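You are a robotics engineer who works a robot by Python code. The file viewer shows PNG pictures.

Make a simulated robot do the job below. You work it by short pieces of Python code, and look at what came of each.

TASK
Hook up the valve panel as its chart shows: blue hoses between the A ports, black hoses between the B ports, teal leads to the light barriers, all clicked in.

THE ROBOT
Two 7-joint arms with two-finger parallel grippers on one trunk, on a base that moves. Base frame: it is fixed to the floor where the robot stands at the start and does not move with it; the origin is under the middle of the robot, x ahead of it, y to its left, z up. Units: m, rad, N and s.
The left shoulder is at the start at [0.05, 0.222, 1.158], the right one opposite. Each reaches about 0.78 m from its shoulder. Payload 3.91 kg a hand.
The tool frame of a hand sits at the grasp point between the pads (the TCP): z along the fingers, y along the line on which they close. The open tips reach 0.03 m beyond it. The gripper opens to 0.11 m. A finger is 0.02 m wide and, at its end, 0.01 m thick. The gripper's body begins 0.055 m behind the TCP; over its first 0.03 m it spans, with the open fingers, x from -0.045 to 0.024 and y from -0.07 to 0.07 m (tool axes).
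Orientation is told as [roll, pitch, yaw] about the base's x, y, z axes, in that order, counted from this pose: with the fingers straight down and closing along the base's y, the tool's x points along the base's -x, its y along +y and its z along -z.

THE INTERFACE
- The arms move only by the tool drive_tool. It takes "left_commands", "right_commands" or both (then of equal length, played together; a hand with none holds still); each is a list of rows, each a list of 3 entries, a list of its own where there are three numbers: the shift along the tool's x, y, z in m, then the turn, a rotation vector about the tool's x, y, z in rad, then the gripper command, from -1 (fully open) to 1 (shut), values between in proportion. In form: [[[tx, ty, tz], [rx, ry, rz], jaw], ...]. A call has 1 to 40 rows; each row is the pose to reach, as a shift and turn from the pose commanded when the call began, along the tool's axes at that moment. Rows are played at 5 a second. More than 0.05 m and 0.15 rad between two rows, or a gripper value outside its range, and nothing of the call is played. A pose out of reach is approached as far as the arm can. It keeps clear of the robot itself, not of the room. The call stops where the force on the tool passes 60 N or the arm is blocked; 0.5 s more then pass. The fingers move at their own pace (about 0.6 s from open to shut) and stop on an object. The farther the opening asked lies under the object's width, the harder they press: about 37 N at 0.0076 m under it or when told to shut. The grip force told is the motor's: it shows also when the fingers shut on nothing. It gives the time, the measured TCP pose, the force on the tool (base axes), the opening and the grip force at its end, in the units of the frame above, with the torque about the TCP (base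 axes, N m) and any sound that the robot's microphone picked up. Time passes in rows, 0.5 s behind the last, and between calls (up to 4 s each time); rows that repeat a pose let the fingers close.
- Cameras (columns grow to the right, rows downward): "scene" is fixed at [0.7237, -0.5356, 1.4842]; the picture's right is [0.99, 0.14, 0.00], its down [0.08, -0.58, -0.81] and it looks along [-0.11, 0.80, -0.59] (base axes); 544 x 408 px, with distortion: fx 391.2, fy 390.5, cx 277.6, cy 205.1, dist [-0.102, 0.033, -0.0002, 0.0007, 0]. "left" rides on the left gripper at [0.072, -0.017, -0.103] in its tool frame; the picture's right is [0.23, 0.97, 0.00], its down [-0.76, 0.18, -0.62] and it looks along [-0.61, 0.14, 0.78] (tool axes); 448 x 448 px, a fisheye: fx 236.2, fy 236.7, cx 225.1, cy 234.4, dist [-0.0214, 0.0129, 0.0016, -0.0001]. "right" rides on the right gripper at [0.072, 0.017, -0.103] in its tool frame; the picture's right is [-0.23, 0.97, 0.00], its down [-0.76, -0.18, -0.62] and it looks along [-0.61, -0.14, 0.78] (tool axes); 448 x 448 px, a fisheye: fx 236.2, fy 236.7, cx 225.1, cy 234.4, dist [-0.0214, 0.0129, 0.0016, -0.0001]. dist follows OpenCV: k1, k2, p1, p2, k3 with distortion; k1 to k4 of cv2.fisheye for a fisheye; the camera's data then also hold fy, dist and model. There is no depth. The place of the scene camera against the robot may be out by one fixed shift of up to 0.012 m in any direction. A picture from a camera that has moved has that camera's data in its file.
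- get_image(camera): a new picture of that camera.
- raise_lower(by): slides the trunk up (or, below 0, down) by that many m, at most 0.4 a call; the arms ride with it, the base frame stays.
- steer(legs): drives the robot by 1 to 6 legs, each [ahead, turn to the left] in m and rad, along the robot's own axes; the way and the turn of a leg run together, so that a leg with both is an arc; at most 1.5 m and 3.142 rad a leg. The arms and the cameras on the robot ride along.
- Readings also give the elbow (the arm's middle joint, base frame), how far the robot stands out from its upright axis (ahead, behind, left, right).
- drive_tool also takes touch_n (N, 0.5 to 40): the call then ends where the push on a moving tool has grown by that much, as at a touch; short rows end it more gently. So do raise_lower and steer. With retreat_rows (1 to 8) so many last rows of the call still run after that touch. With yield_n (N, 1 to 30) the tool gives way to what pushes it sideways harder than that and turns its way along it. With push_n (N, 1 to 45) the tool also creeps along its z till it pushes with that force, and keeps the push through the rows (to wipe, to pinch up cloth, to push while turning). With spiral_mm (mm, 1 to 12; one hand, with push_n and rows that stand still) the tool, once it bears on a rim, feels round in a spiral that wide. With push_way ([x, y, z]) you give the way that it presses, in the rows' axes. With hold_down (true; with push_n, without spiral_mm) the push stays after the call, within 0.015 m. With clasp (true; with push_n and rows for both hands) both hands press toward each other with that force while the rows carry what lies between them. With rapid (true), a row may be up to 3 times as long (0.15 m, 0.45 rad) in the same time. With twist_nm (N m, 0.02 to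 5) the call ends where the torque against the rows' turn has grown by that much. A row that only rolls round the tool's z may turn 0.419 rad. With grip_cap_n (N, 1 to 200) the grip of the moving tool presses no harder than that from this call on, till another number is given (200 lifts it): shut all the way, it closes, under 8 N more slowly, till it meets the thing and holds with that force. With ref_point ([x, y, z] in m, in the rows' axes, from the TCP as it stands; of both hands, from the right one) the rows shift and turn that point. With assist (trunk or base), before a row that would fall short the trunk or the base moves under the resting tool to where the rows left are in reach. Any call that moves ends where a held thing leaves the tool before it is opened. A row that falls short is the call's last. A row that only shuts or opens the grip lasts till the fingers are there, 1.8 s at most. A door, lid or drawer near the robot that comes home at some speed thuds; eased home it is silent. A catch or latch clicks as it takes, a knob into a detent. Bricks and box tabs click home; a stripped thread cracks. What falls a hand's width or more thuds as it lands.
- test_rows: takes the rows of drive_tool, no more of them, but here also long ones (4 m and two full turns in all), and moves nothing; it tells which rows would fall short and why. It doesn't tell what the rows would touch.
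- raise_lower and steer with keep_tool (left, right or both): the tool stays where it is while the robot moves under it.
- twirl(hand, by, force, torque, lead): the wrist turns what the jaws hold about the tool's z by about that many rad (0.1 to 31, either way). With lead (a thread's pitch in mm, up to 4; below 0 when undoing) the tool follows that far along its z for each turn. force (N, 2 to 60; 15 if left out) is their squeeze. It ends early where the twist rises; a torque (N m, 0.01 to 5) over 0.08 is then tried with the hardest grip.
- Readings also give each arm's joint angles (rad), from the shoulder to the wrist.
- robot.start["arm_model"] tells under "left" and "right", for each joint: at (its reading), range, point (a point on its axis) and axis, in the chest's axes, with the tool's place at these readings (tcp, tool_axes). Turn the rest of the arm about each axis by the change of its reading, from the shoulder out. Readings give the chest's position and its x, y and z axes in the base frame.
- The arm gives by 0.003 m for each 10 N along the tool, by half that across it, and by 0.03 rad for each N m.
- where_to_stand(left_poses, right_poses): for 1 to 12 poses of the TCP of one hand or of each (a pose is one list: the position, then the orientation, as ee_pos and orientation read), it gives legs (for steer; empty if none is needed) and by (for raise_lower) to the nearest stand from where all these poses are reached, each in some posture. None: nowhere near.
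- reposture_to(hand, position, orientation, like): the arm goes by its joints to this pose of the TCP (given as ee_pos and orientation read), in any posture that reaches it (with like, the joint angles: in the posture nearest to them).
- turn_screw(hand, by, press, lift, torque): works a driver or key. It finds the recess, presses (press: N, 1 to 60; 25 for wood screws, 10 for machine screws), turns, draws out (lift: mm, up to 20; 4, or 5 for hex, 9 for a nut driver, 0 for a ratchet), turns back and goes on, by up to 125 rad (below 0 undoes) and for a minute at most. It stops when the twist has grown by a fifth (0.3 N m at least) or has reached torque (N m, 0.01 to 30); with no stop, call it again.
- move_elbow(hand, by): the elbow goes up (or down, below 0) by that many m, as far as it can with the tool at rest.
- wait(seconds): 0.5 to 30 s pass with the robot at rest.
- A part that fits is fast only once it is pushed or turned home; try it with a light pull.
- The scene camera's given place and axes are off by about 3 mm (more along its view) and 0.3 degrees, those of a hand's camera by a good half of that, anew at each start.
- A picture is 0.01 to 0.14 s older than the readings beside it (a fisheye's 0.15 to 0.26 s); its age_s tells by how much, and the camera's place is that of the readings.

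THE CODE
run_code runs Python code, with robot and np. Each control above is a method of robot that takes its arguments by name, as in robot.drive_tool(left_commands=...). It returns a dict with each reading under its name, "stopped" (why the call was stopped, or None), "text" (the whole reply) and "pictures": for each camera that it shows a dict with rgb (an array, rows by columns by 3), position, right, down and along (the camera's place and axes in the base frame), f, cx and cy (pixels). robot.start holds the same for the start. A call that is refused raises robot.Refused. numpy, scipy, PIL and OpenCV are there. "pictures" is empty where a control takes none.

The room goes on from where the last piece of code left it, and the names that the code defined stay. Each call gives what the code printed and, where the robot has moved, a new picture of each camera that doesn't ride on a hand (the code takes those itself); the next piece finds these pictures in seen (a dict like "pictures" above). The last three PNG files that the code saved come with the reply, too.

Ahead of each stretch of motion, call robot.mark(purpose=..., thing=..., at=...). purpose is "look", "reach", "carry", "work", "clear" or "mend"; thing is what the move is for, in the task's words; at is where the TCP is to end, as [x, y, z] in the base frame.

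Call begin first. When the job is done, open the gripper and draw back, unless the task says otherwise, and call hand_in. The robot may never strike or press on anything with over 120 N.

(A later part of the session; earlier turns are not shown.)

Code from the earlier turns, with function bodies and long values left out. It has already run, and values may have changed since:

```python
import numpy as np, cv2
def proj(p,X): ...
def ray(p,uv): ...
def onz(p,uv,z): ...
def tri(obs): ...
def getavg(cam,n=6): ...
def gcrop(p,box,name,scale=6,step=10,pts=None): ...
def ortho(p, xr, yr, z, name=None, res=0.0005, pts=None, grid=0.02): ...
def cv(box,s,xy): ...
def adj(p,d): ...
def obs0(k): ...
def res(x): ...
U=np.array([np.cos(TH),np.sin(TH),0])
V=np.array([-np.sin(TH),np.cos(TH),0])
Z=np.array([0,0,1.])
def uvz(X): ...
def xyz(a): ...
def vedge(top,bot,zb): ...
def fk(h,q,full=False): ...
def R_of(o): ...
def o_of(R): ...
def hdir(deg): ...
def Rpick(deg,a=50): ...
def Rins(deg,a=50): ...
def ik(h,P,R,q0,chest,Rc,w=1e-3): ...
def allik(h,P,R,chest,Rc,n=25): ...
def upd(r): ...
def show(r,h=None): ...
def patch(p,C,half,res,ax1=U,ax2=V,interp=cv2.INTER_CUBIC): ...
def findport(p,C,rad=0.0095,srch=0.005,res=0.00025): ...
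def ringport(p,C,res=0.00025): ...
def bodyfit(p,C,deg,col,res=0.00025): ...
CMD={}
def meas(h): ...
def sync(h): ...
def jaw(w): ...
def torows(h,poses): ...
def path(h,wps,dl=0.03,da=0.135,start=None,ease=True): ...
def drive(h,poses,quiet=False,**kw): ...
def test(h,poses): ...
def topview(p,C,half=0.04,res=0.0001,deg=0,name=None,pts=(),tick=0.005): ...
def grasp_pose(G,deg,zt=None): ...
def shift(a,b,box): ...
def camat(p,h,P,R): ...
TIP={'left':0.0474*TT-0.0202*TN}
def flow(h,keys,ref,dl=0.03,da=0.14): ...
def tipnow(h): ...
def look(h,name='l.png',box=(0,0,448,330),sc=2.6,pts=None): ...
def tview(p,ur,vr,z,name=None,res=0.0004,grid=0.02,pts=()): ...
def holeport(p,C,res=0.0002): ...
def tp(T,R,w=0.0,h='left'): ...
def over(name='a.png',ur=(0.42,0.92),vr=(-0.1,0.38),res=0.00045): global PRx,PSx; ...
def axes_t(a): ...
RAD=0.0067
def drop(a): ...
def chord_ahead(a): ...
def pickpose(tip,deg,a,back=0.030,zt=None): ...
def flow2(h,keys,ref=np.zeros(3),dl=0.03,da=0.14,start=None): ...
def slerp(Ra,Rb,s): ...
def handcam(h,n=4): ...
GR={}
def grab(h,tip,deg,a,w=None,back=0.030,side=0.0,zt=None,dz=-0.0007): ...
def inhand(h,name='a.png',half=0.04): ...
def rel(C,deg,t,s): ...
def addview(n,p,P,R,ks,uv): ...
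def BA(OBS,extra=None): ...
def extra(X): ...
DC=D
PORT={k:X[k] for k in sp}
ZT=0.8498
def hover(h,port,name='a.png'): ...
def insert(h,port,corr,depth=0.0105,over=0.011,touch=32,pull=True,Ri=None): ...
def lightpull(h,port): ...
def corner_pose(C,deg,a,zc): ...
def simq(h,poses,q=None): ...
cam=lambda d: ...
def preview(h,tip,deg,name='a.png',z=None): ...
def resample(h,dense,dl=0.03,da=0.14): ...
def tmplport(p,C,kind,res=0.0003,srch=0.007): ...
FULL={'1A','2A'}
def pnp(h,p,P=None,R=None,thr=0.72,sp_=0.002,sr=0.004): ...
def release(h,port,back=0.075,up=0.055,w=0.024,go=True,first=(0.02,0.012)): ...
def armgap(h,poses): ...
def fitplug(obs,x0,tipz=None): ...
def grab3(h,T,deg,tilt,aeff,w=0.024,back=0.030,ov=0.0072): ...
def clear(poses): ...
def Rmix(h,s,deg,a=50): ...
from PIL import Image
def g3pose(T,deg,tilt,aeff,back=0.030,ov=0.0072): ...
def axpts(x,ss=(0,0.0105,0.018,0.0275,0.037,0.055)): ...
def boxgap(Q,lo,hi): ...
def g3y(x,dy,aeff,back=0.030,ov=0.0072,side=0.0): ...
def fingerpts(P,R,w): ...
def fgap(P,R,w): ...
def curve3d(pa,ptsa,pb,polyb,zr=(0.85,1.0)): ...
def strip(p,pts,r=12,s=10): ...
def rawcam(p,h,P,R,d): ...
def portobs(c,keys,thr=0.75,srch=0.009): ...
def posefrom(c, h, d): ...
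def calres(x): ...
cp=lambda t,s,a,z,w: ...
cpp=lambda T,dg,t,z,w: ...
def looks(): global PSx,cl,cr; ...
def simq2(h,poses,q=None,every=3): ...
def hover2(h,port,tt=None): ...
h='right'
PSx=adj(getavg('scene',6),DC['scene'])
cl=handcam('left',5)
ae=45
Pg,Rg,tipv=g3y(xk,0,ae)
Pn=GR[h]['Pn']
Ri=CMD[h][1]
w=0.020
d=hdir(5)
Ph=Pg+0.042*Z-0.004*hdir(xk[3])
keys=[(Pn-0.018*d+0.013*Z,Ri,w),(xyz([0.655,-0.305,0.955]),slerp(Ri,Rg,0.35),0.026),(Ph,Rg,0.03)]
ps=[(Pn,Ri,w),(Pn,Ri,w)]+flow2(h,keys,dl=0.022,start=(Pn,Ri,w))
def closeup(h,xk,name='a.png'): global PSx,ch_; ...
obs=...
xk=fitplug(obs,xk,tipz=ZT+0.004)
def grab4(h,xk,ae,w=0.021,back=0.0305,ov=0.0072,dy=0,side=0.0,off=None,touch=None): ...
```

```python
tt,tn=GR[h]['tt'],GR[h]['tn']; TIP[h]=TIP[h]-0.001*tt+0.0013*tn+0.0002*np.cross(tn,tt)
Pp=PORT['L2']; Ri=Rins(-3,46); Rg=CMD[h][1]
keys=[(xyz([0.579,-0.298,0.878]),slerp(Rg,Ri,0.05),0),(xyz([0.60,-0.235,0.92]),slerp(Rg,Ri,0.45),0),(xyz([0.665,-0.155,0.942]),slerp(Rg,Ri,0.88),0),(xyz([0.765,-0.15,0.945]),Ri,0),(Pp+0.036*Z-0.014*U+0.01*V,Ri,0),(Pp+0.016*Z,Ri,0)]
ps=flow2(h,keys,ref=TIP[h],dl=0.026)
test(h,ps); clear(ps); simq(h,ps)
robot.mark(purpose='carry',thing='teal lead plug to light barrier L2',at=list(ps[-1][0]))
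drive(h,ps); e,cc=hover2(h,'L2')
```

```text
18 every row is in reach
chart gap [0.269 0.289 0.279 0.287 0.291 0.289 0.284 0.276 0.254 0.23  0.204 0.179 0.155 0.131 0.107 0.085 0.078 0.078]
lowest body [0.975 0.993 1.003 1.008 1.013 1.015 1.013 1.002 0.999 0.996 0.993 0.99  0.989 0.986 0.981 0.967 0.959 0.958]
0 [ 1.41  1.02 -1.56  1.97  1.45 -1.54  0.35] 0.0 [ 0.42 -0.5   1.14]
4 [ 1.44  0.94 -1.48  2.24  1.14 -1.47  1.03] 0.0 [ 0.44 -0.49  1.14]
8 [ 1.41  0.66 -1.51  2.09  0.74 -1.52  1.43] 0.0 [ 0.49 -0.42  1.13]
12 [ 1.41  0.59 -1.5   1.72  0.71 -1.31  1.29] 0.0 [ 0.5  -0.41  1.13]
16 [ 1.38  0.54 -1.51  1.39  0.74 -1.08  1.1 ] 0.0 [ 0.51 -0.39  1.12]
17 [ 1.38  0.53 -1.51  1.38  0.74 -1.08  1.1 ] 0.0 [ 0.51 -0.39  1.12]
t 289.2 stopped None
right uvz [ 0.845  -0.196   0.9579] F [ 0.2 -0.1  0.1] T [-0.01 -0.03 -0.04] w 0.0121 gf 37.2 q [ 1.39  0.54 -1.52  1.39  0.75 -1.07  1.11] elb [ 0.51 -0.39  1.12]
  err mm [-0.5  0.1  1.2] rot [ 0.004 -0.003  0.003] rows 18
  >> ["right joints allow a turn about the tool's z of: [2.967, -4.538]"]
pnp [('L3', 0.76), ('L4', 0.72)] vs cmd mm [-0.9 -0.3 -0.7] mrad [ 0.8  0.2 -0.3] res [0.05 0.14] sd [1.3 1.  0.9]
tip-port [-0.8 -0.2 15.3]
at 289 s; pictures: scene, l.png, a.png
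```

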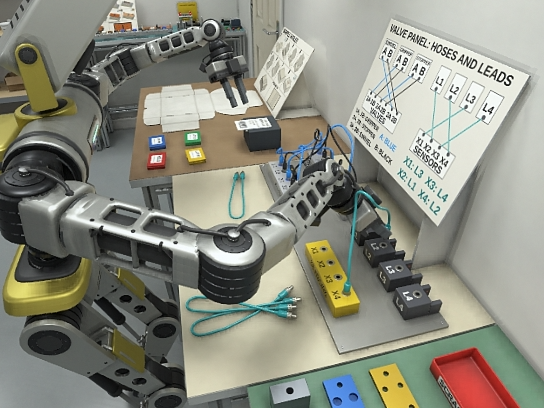

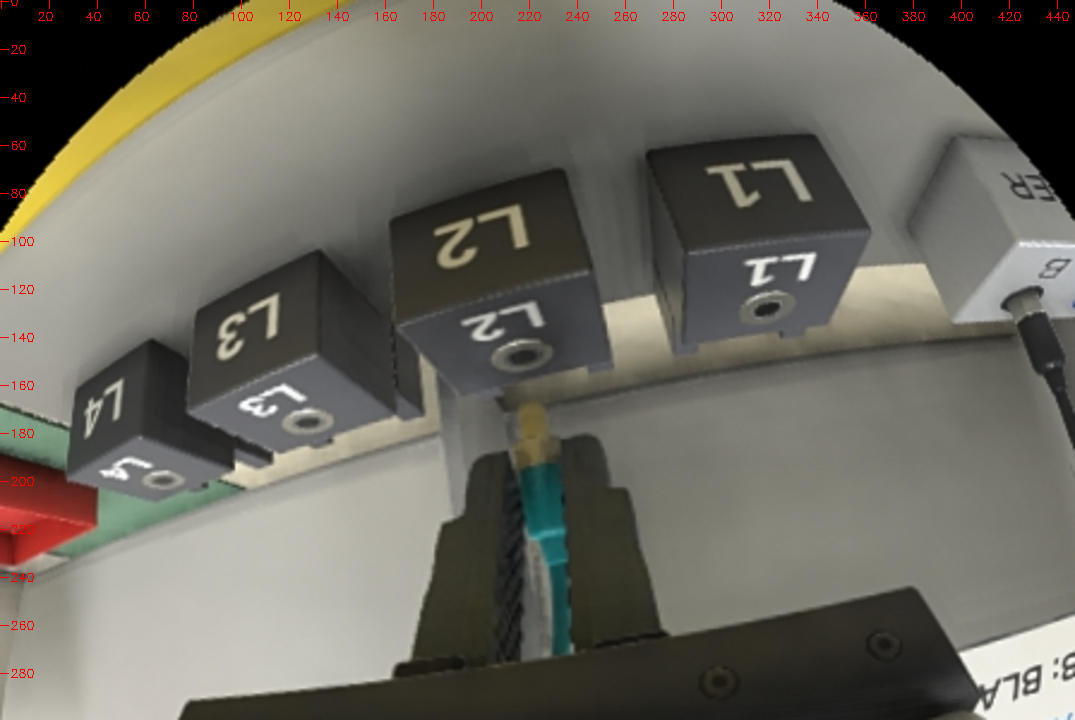

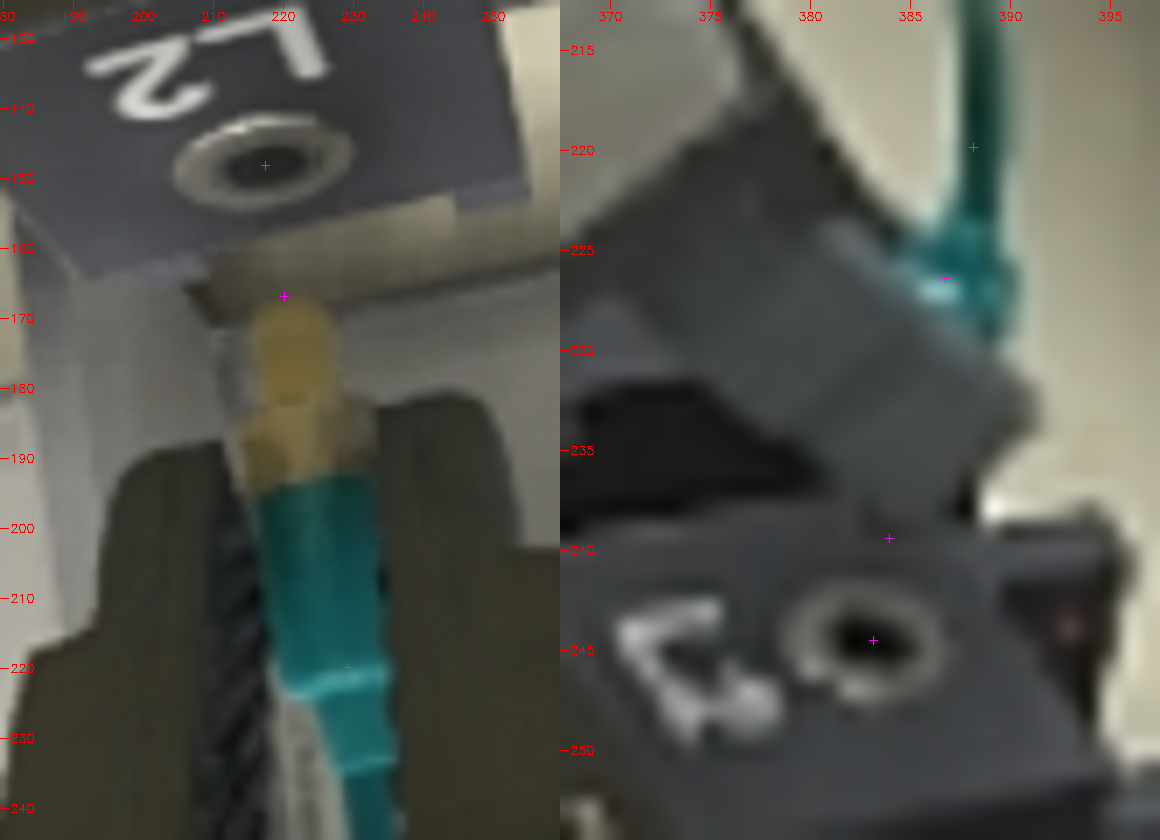

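```python
ok=insert(h,'L2',0.0003*U+0.0001*V,touch=24,over=0.009)
print(ok)
if ok: FULL.add('L2')
PSx=adj(getavg('scene',6),DC['scene']); tview(PSx,(0.41,0.70),(-0.37,-0.17),0.855,'a.png',res=0.0003,grid=0.01)
gcrop(PSx,(290,170,430,330),'l.png',6,10);
```

```text
t 291.9 stopped None
right uvz [ 0.845  -0.1957  0.93  ] F [-2.4 -1.8  9.4] T [-0.02 -0.19 -0.02] w 0.0121 gf 37.7 q [ 1.34  0.52 -1.55  1.35  0.69 -1.02  1.15] elb [ 0.51 -0.39  1.11]
  err mm [-0.8  0.3  8.8] rot [-0.003 -0.015  0.002] rows 12
  >> ["right joints allow a turn about the tool's z of: [2.967, -4.712]", 'heard: snap']
PRESS tip-port [  0.2   0.3 -10.4] snap True
t 292.8 stopped None
right uvz [ 0.8463 -0.1962  0.9294] F [ 0.6  0.9 -9.2] T [0.08 0.12 0.04] w 0.0121 gf 36.8 q [ 1.35  0.52 -1.54  1.35  0.72 -1.03  1.13] elb [ 0.51 -0.39  1.11]
  err mm [ 0.9 -0.4 -5.6] rot [-0.003  0.009  0.002] rows 4
  >> ["right joints allow a turn about the tool's z of: [2.967, -4.538]"]
PULL F -9.2 rise mm -0.6 tip-port [  0.4  -0.3 -11.5]
True
at 293 s; pictures: scene, a.png, l.png
```

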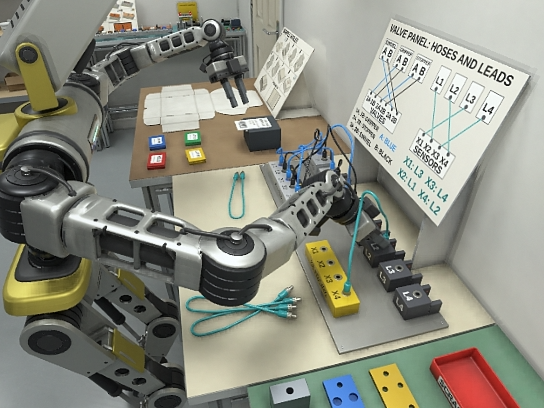

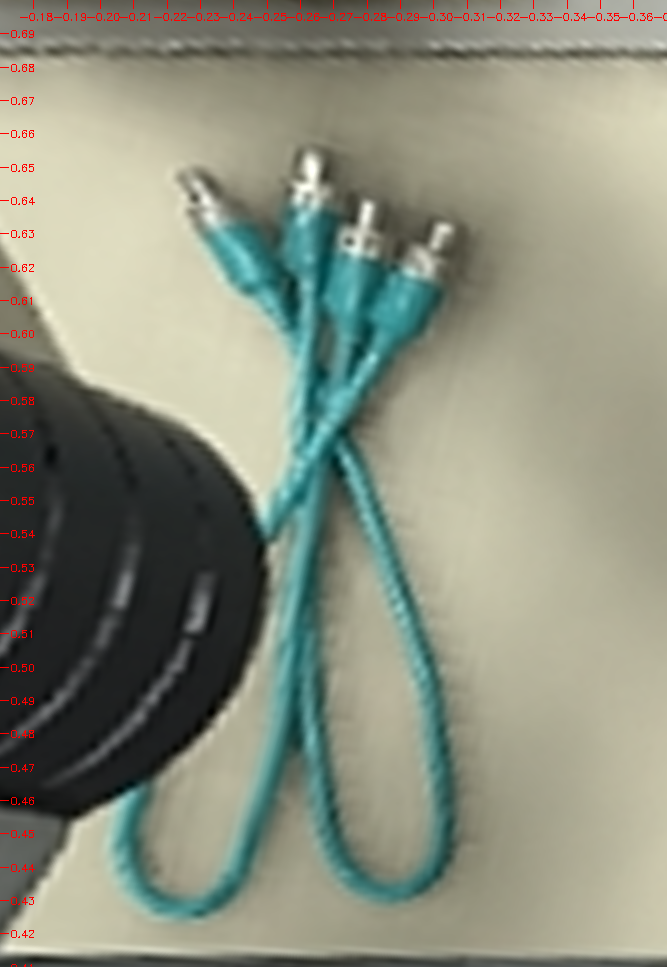

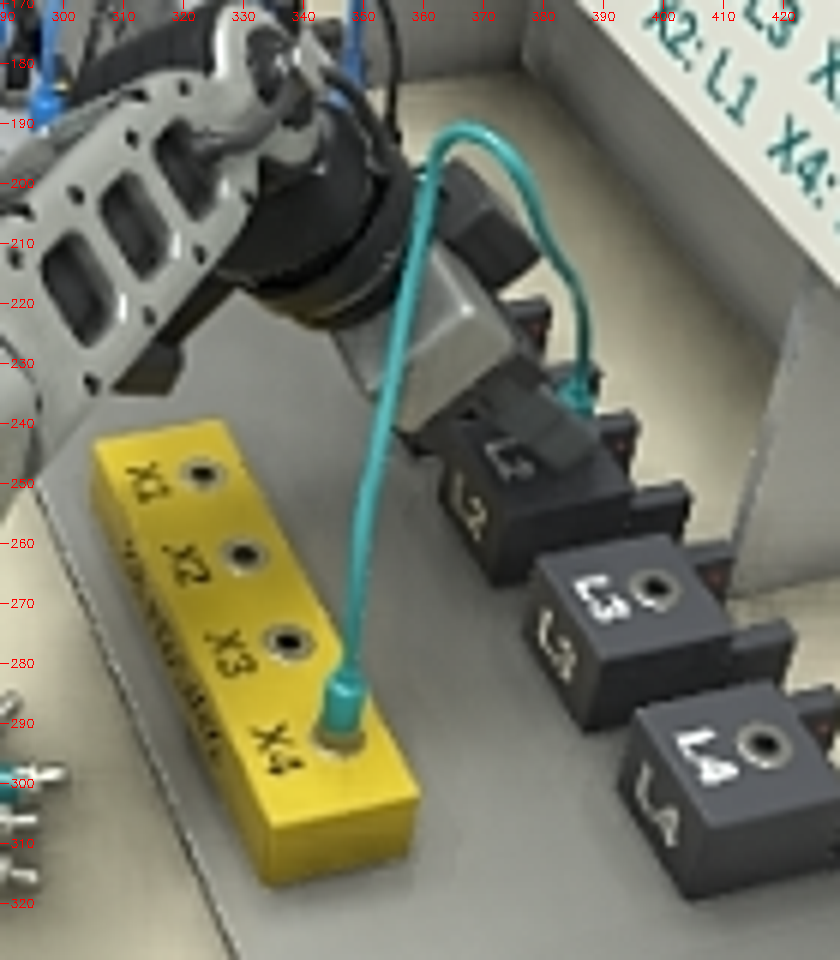

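```python
TA=xyz([0.634,-0.305,0.8565]); dA=-28
Ph,Rh=corner_pose(rel(TA,dA,-18,0),dA,45,ZT+0.034)
Pn=GR[h]['Pn']; Ri=CMD[h][1]; w=0.020; d=hdir(-3)
keys=[(Pn-0.018*d+0.013*Z,Ri,w),(xyz([0.765,-0.19,0.968]),Rmix(h,0.99,-3,46),w),(xyz([0.68,-0.205,0.965]),Rmix(h,0.75,-9,45),w),(xyz([0.63,-0.245,0.945]),Rmix(h,0.38,-19,45),w),(Ph,Rh,0.02)]
ps=[(Pn,Ri,w),(Pn,Ri,w)]+flow2(h,keys,dl=0.026,start=(Pn,Ri,w))
test(h,ps); clear(ps); simq(h,ps)
robot.mark(purpose='clear',thing='plug in L2',at=list(ps[5][0])); drive(h,ps[:6],quiet=True)
robot.mark(purpose='reach',thing='plug of the second teal lead',at=list(Ph)); drive(h,ps[6:])
c=preview(h,TA,dA); gcrop(c,(0,0,448,300),'l.png',2.4,20);
```

```text
28 every row is in reach
chart gap [0.085 0.085 0.094 0.12  0.147 0.171 0.19  0.208 0.224 0.215 0.223 0.23  0.236 0.233 0.239 0.245 0.251 0.255 0.26  0.265 0.27  0.274 0.291 0.295 0.31  0.307
 0.306 0.305]
lowest body [0.932 0.932 0.946 0.958 0.967 0.968 0.966 0.965 0.966 0.963 0.958 0.955 0.952 0.95  0.948 0.946 0.941 0.936 0.933 0.931 0.93  0.93  0.93  0.926 0.923 0.92
 0.919 0.918]
0 [ 1.35  0.52 -1.54  1.35  0.71 -1.02  1.13] 0.0 [ 0.51 -0.39  1.11]
4 [ 1.39  0.66 -1.54  1.72  0.69 -1.22  1.25] 0.0 [ 0.49 -0.42  1.12]
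8 [ 1.47  0.77 -1.68  2.05  0.64 -1.38  1.01] 0.0 [ 0.47 -0.45  1.14]
12 [ 1.57  0.82 -1.83  2.2   0.64 -1.45  0.6 ] 0.0 [ 0.46 -0.46  1.16]
16 [ 1.67  0.84 -2.    2.28  0.62 -1.48  0.18] 0.0 [ 0.46 -0.47  1.18]
20 [ 1.76  0.84 -2.17  2.31  0.61 -1.46 -0.27] 0.0 [ 0.46 -0.47  1.19]
24 [ 1.85  0.81 -2.36  2.32  0.59 -1.43 -0.7 ] 0.0 [ 0.46 -0.46  1.21]
27 [ 1.87  0.79 -2.43  2.32  0.57 -1.43 -0.84] 0.0 [ 0.46 -0.46  1.22]
t 299.1 stopped None
right uvz [ 0.6056 -0.2922  0.9118] F [0.2 0.5 0.4] T [-0.01  0.    0.  ] w 0.0203 gf 0.0 q [ 1.67  0.92 -2.18  2.33  0.52 -1.53 -1.01] elb [ 0.44 -0.49  1.17]
  err mm [ 0.  -2.3 -0.3] rot [-0.003  0.001  0.004] rows 22
  >> ["right joints allow a turn about the tool's z of: [5.76, -2.269]"]
hand-cmd [ 0.6 -1.8  0.7]
at 299 s; pictures: scene, a.png, l.png
```

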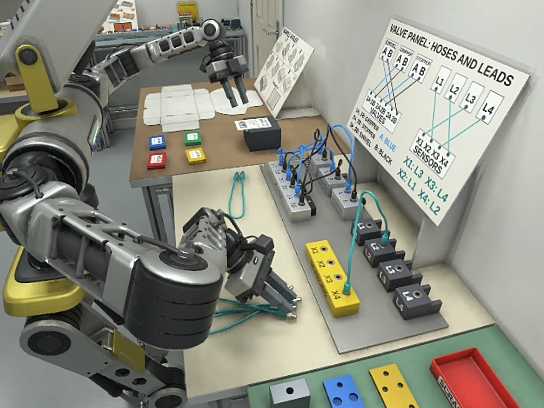

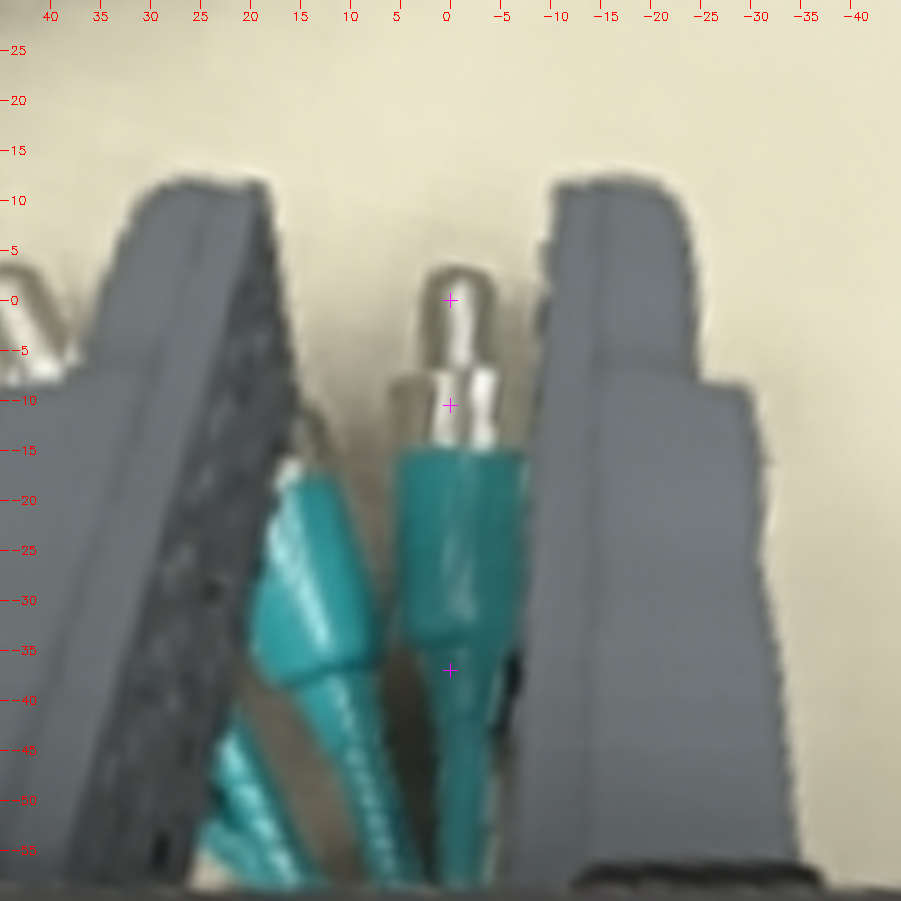

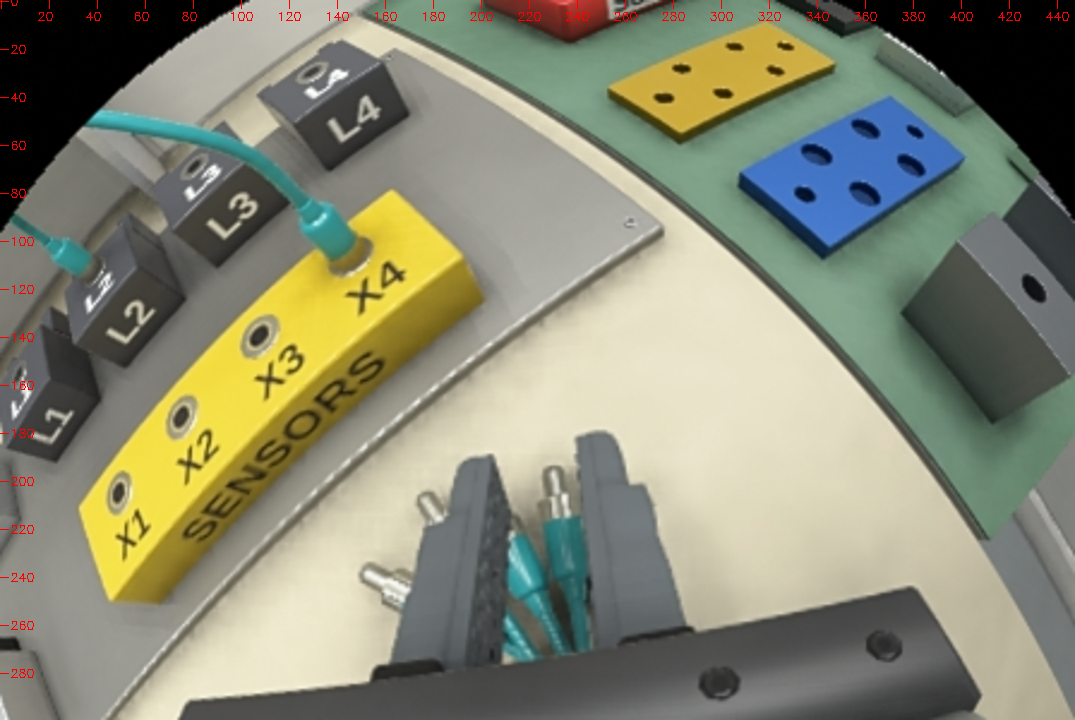

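```python
off=c['P']-CMD[h][0]; CMD[h]=(CMD[h][0]+off*[1,1,1],CMD[h][1])
TB=rel(TA,dA,3.5,-0.7); dB=-27.5
TC=xyz([0.655,-0.172,0.8565]); dC=12
robot.mark(purpose='reach',thing='plug of the second teal lead',at=list(cpp(TB,dB,-0.8,0.0012,0)[0]))
r=drive(h,[cpp(TB,dB,-6,0.026,0.0125),cpp(TB,dB,-1,0.016,0.0125),cpp(TB,dB,-0.8,0.007,0.0125),cpp(TB,dB,-0.8,0.0016,0.0125),cpp(TB,dB,-0.8,0.0012,0.0125)])
if np.linalg.norm(r[h+'_contact_force'])<5:
    r=drive(h,[cpp(TB,dB,-0.8,0.0012,0.0)]); c=preview(h,TB,dB)
```

```text
t 300.3 stopped None
right uvz [ 0.6224 -0.2989  0.8794] F [-0.4 -0.6 -0.7] T [-0.01 -0.01  0.  ] w 0.0123 gf 0.1 q [ 1.55  0.92 -2.16  2.21  0.42 -1.45 -1.04] elb [ 0.44 -0.48  1.15]
  err mm [-1.1  1.4  0.1] rot [-0.003  0.001 -0.   ] rows 5
  >> ["right joints allow a turn about the tool's z of: [5.585, -2.269]"]
t 300.9 stopped None
right uvz [ 0.6224 -0.2989  0.8797] F [0.1 0.2 1.2] T [-0.01  0.    0.02] w 0.0065 gf 36.8 q [ 1.55  0.92 -2.16  2.21  0.42 -1.45 -1.04] elb [ 0.44 -0.48  1.15]
  err mm [-1.1  1.4  0.4] rot [-0.002  0.     0.001] rows 1
  >> ["right joints allow a turn about the tool's z of: [5.585, -2.269]"]
hand-cmd [0.2 1.  0.4]
at 301 s; pictures: scene, a.png
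```

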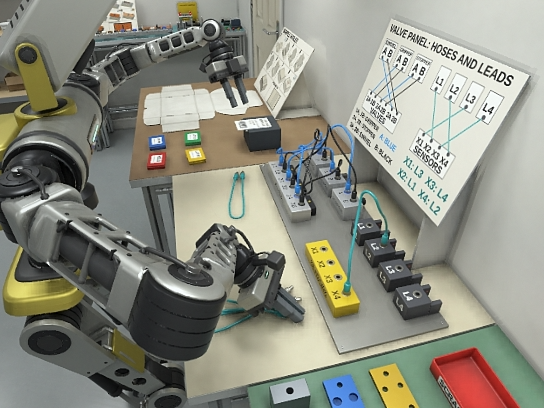

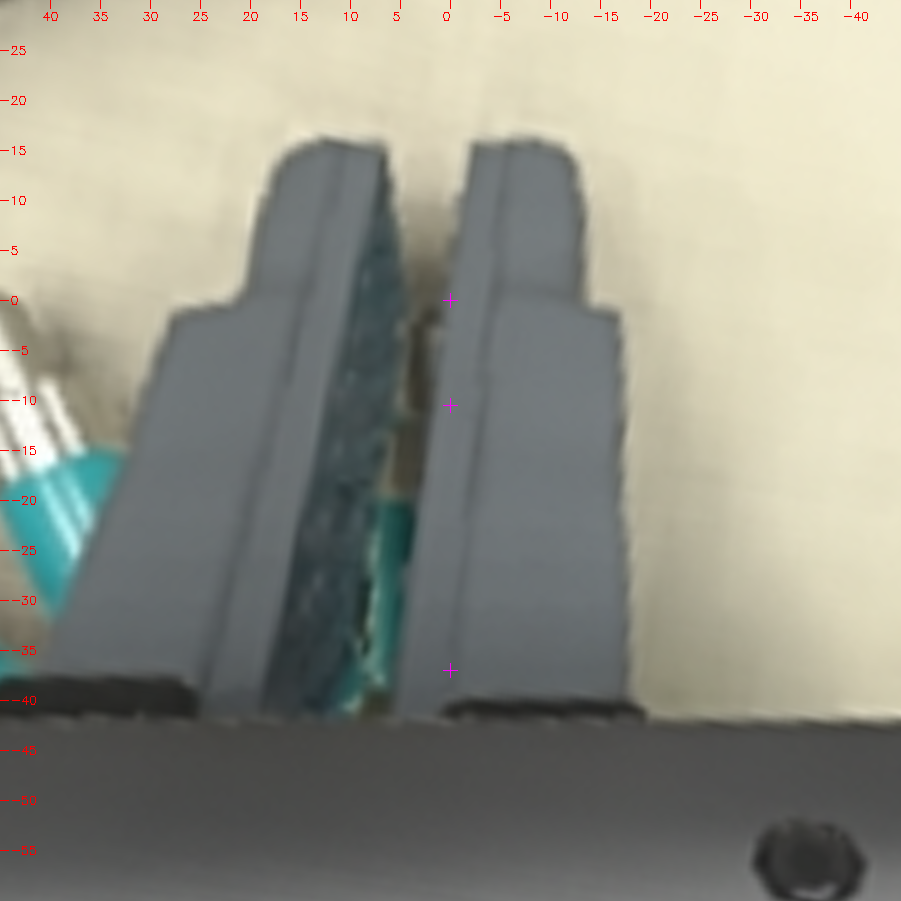

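```python
TC=xyz([0.651,-0.172,0.8565]); dC=12
kk=[cpp(TB,dB,-0.8,0.018,0),cpp(xyz([0.648,-0.255,0]),-12,-0.8,0.034,0),cpp(xyz([0.652,-0.19,0]),7,-0.8,0.024,0),cpp(TC,dC,-0.8,0.0022,0)]
ps=flow2(h,kk,dl=0.022)
robot.mark(purpose='carry',thing='plug of the second teal lead, to where its body can be gripped',at=list(ps[-1][0]))
drive(h,ps)
robot.mark(purpose='reach',thing='plug of the second teal lead',at=list(cpp(TC,dC,-30,0,0)[0]))
drive(h,[cpp(TC,dC,-0.8,0.0022,0.028),cpp(TC,dC,-2,0.0025,0.028),cpp(TC,dC,-16,0.003,0.028),cpp(TC,dC,-28,0.002,0.028),cpp(TC,dC,-29.5,0.0015,0.028)])
c=preview(h,TC,dC); gcrop(c,(0,0,448,300),'l.png',2.4,20);
```

```text
t 303.0 stopped None
right uvz [ 0.6355 -0.1738  0.879 ] F [-0.  -1.1  1.7] T [ 0.01 -0.01  0.  ] w 0.0064 gf 37.6 q [ 1.56  0.78 -2.15  2.19  0.29 -1.07 -1.4 ] elb [ 0.47 -0.45  1.15]
  err mm [-0.9  1.3 -1.3] rot [ 0.001 -0.001  0.004] rows 9
  >> ["right joints allow a turn about the tool's z of: [6.109, -1.92]"]
t 304.5 stopped None
right uvz [ 0.6085 -0.1796  0.8799] F [-0.1  0.3  0.2] T [-0.02  0.01 -0.03] w 0.0281 gf 0.1 q [ 1.53  0.82 -2.17  2.29  0.23 -1.13 -1.37] elb [ 0.46 -0.47  1.14]
  err mm [0.2 1.4 0.3] rot [ 0.001 -0.001  0.002] rows 5
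  >> ["right joints allow a turn about the tool's z of: [6.109, -1.92]"]
hand-cmd [0.7 1.5 0.9]
at 305 s; pictures: scene, a.png, l.png
```

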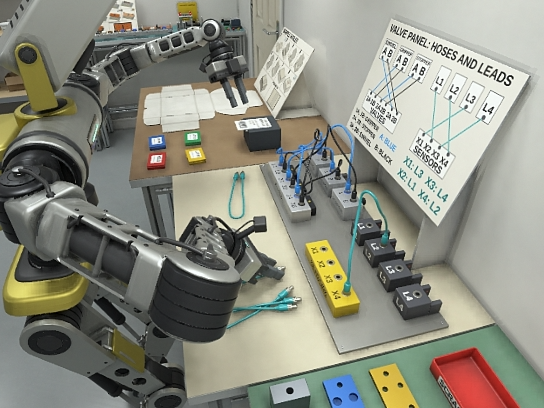

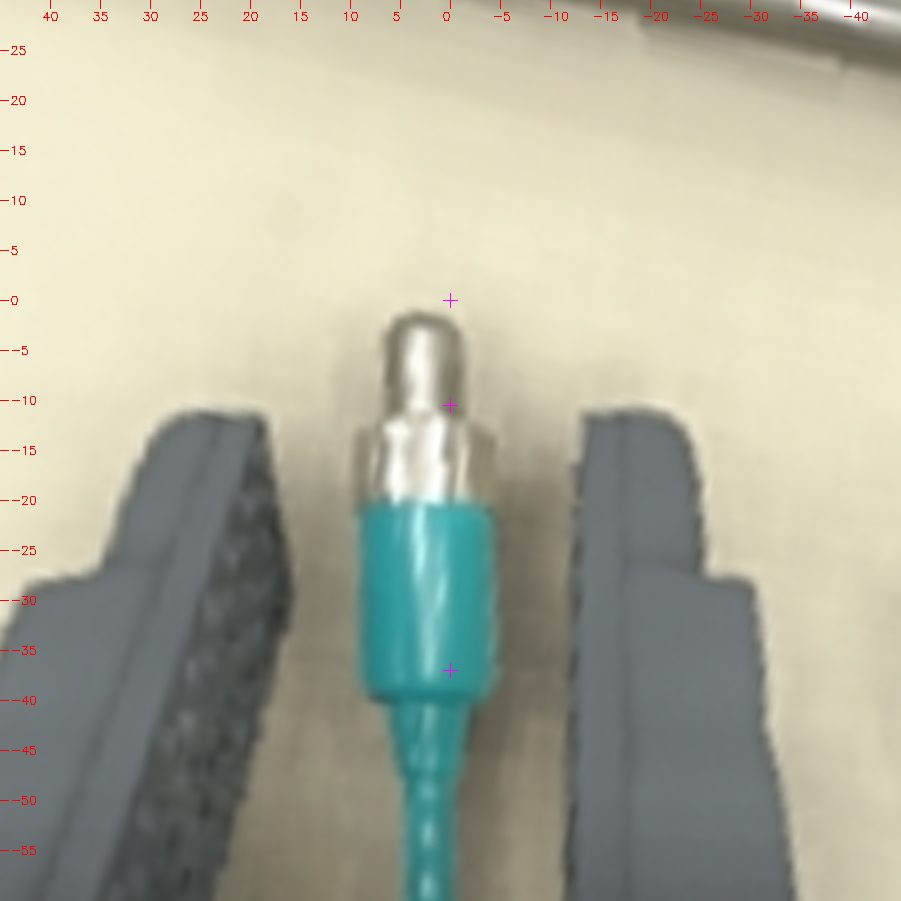

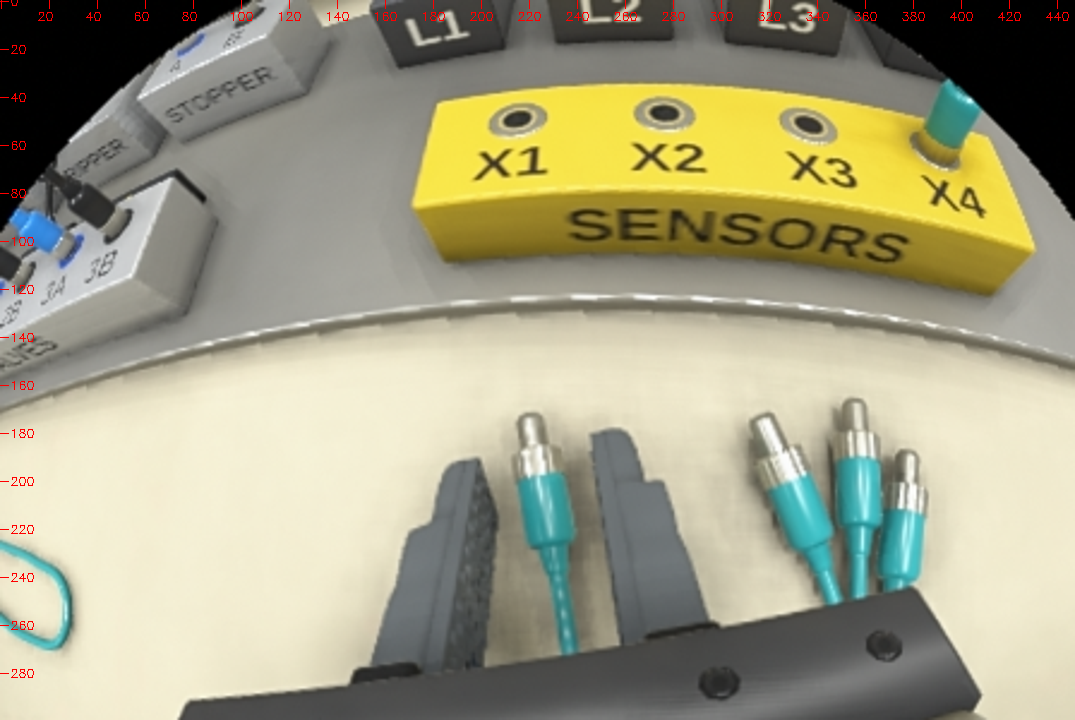

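```python
off=c['P']-CMD[h][0]; CMD[h]=(CMD[h][0]+off*0.8,CMD[h][1])
TC=rel(TC,dC,-1.3,2.6); dC=12.8
r=drive(h,[cpp(TC,dC,-30.3,-0.0001,0.026),cpp(TC,dC,-30.3,-0.0003,0.02)],quiet=True)
if np.linalg.norm(r[h+'_contact_force'])<6:
    r=drive(h,[cpp(TC,dC,-30.3,-0.0003,0.0)])
    tt,tn=axes_t(45); Pm,Rm=meas(h); TIP[h]=(0.030+chord_ahead(45))*tt-(drop(45)-RAD+0.7*(Pm[2]-ZT-drop(45)))*tn; GR[h]=dict(a=45,deg=dC,tt=tt,tn=tn)
    inhand(h,'r.png')
    if 0.0115<r[h+'_width']<0.013:
        Pp=PORT['X1']; Ri=Rins(8,45)
        keys=[(xyz([0.657,-0.168,0.880]),Rmix(h,0.03,12.8,45),0),(xyz([0.682,-0.16,0.905]),Rmix(h,0.28,12,45),0),(xyz([0.71,-0.158,0.918]),Rmix(h,0.62,10,45),0),(Pp+0.028*Z-0.005*U+0.002*V,Rmix(h,0.94,8,45),0),(Pp+0.016*Z,Ri,0)]
        ps=flow2(h,keys,ref=TIP[h],dl=0.025); test(h,ps)
        robot.mark(purpose='carry',thing='teal lead plug to port X1',at=list(ps[-1][0]))
        drive(h,ps); e,cc=hover2(h,'X1')
```

```text
t 305.8 stopped None
right uvz [ 0.6044 -0.1794  0.8786] F [ 0.5 -0.1  3.6] T [-0.06 -0.06  0.02] w 0.0126 gf 37.0 q [ 1.53  0.83 -2.18  2.3   0.21 -1.12 -1.38] elb [ 0.46 -0.47  1.14]
  err mm [-1.4  0.2  0.8] rot [ 0.001 -0.     0.003] rows 1
  >> ["right joints allow a turn about the tool's z of: [6.109, -1.92]"]
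25 every row is in reach
t 311.1 stopped None
right uvz [ 0.7142 -0.1685  0.9477] F [-0.7 -0.8 -0.7] T [ 0.01 -0.02  0.03] w 0.0123 gf 37.1 q [ 1.01  0.73 -1.2   2.    0.51 -1.31  1.07] elb [ 0.45 -0.45  1.04]
  err mm [-0.9  1.9 -1.3] rot [-0.002 -0.006  0.001] rows 25
  >> ["right joints allow a turn about the tool's z of: [2.967, -5.061]"]
pnp [('X1', 0.89), ('X2', 0.9), ('X3', 0.91)] vs cmd mm [-0.8  1.1 -1.8] mrad [-0.6  0.2 -0. ] res [0.07 0.17 0.09] sd [0.6 0.3 0.4]
tip-port [-0.7  1.  14.2]
at 311 s; pictures: scene, r.png, l.png, a.png
```

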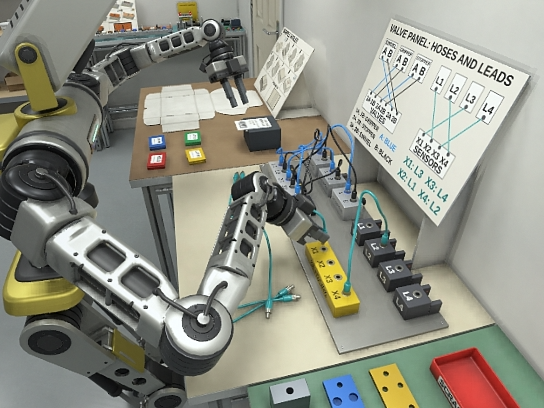

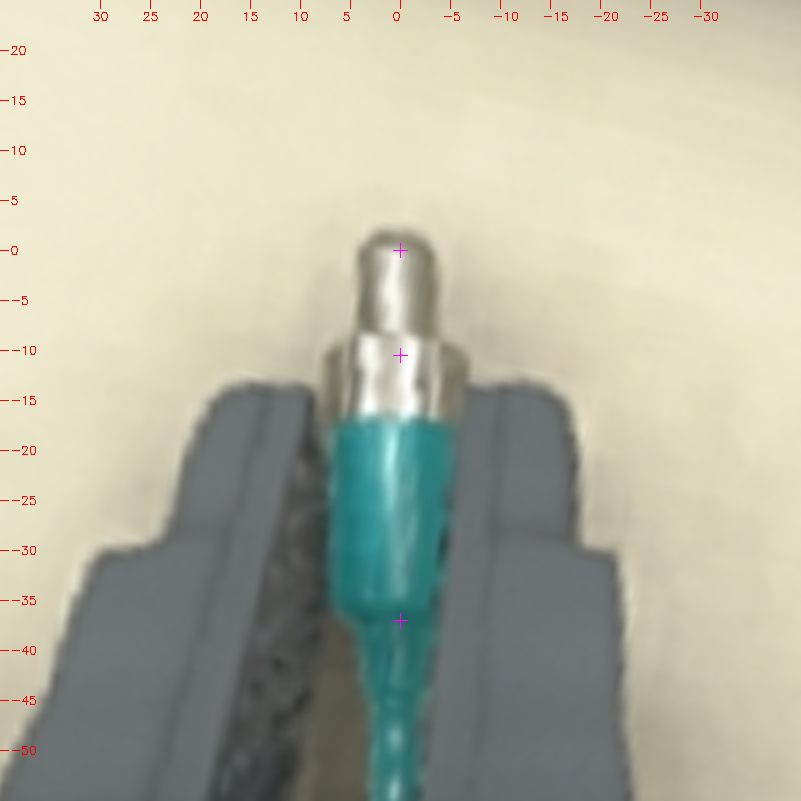

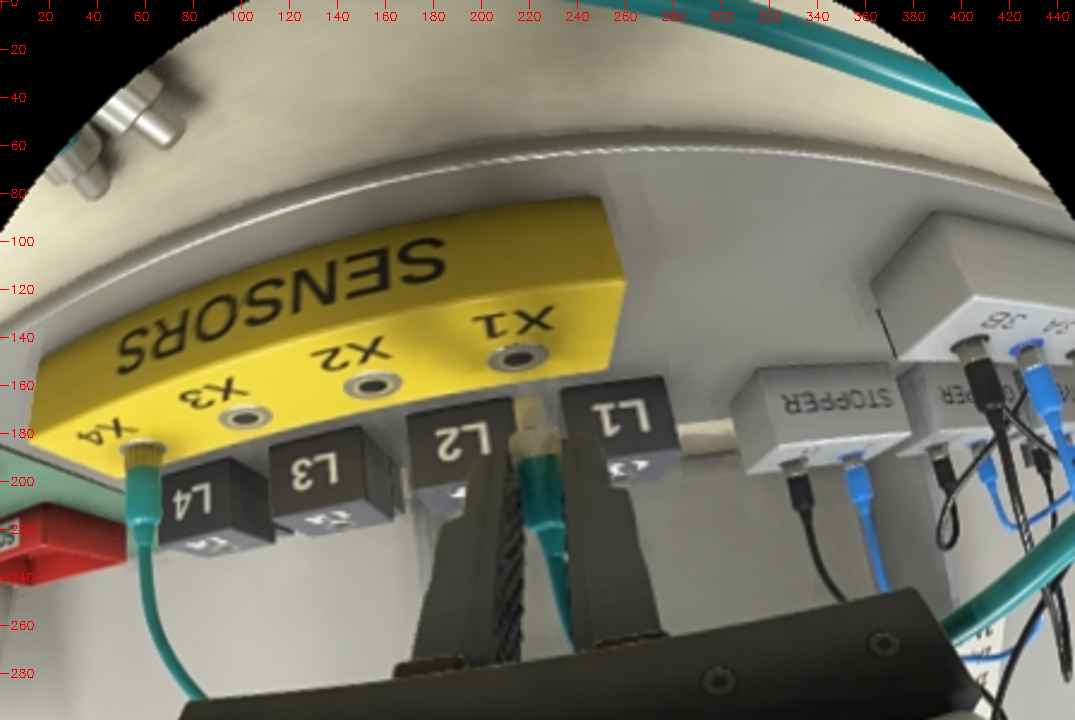

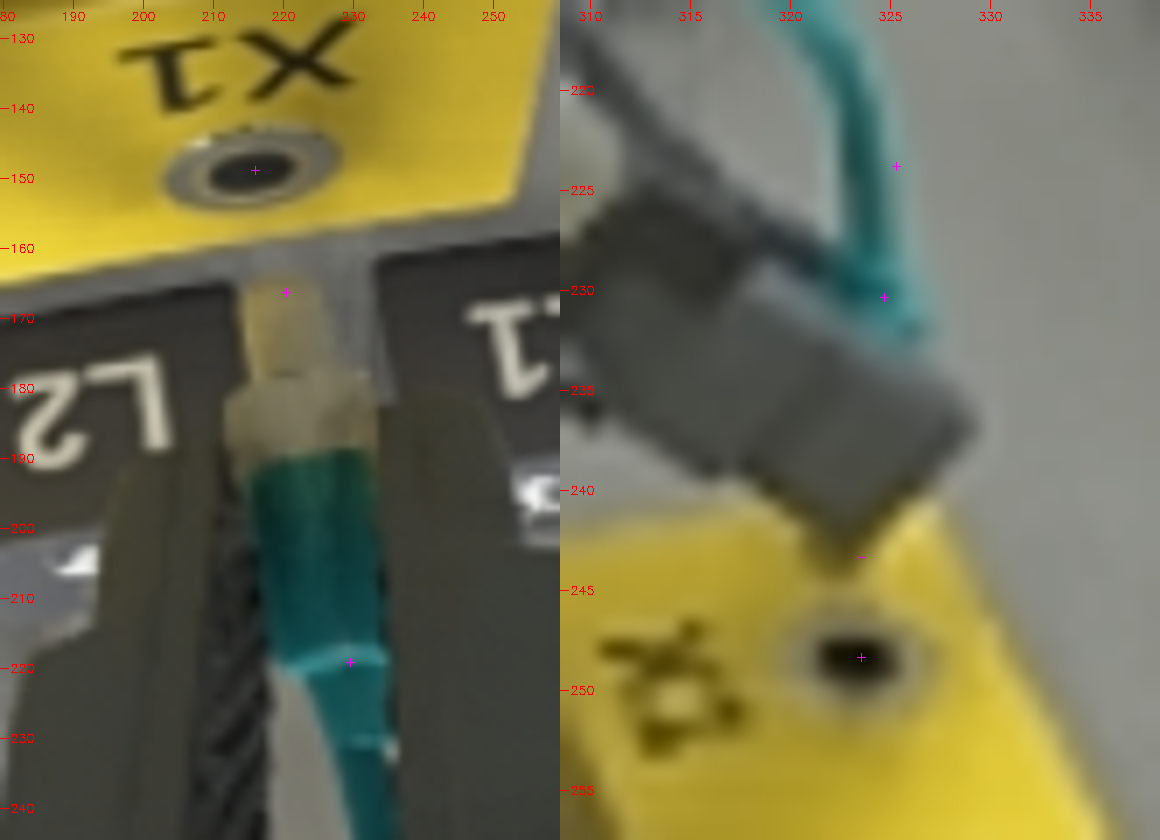

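```python
tt,tn=GR[h]['tt'],GR[h]['tn']; TIP[h]=TIP[h]+0.002*tt
ok=insert(h,'X1',0.0018*U-0.0005*V,touch=24,over=0.009)
print(ok)
if ok: FULL.add('X1')
PSx=adj(getavg('scene',6),DC['scene']); cl=handcam('left',5); cr=handcam('right',4)
gcrop(PSx,(225,185,355,335),'a.png',6.5,10); gcrop(cl,(50,150,170,250),'l.png',9,10); gcrop(cr,(0,0,448,330),'r.png',2.4,20);
```

```text
t 314.1 stopped None
right uvz [ 0.7163 -0.1711  0.9222] F [ 1.  -0.2 12.1] T [ 0.01 -0.22  0.  ] w 0.0123 gf 37.0 q [ 0.96  0.73 -1.21  1.96  0.44 -1.24  1.08] elb [ 0.44 -0.44  1.04]
  err mm [-0.6 -0.1  6.7] rot [ 0.003 -0.019  0.002] rows 12
  >> ["right joints allow a turn about the tool's z of: [2.967, -5.061]", 'heard: snap']
PRESS tip-port [  2.1  -0.4 -12.4] snap True
t 315.1 stopped None
right uvz [ 0.7173 -0.1694  0.9233] F [ 6.9  3.5 -6.4] T [ 0.13 -0.19  0.02] w 0.0123 gf 37.2 q [ 0.96  0.73 -1.21  1.96  0.46 -1.25  1.07] elb [ 0.44 -0.44  1.03]
  err mm [ 0.7  1.6 -3.9] rot [ 0.001 -0.     0.003] rows 4
  >> ["right joints allow a turn about the tool's z of: [2.967, -5.061]"]
PULL F -6.4 rise mm 1.1 tip-port [  2.2   1.1 -11.7]
True
at 315 s; pictures: scene, a.png, l.png, r.png
```

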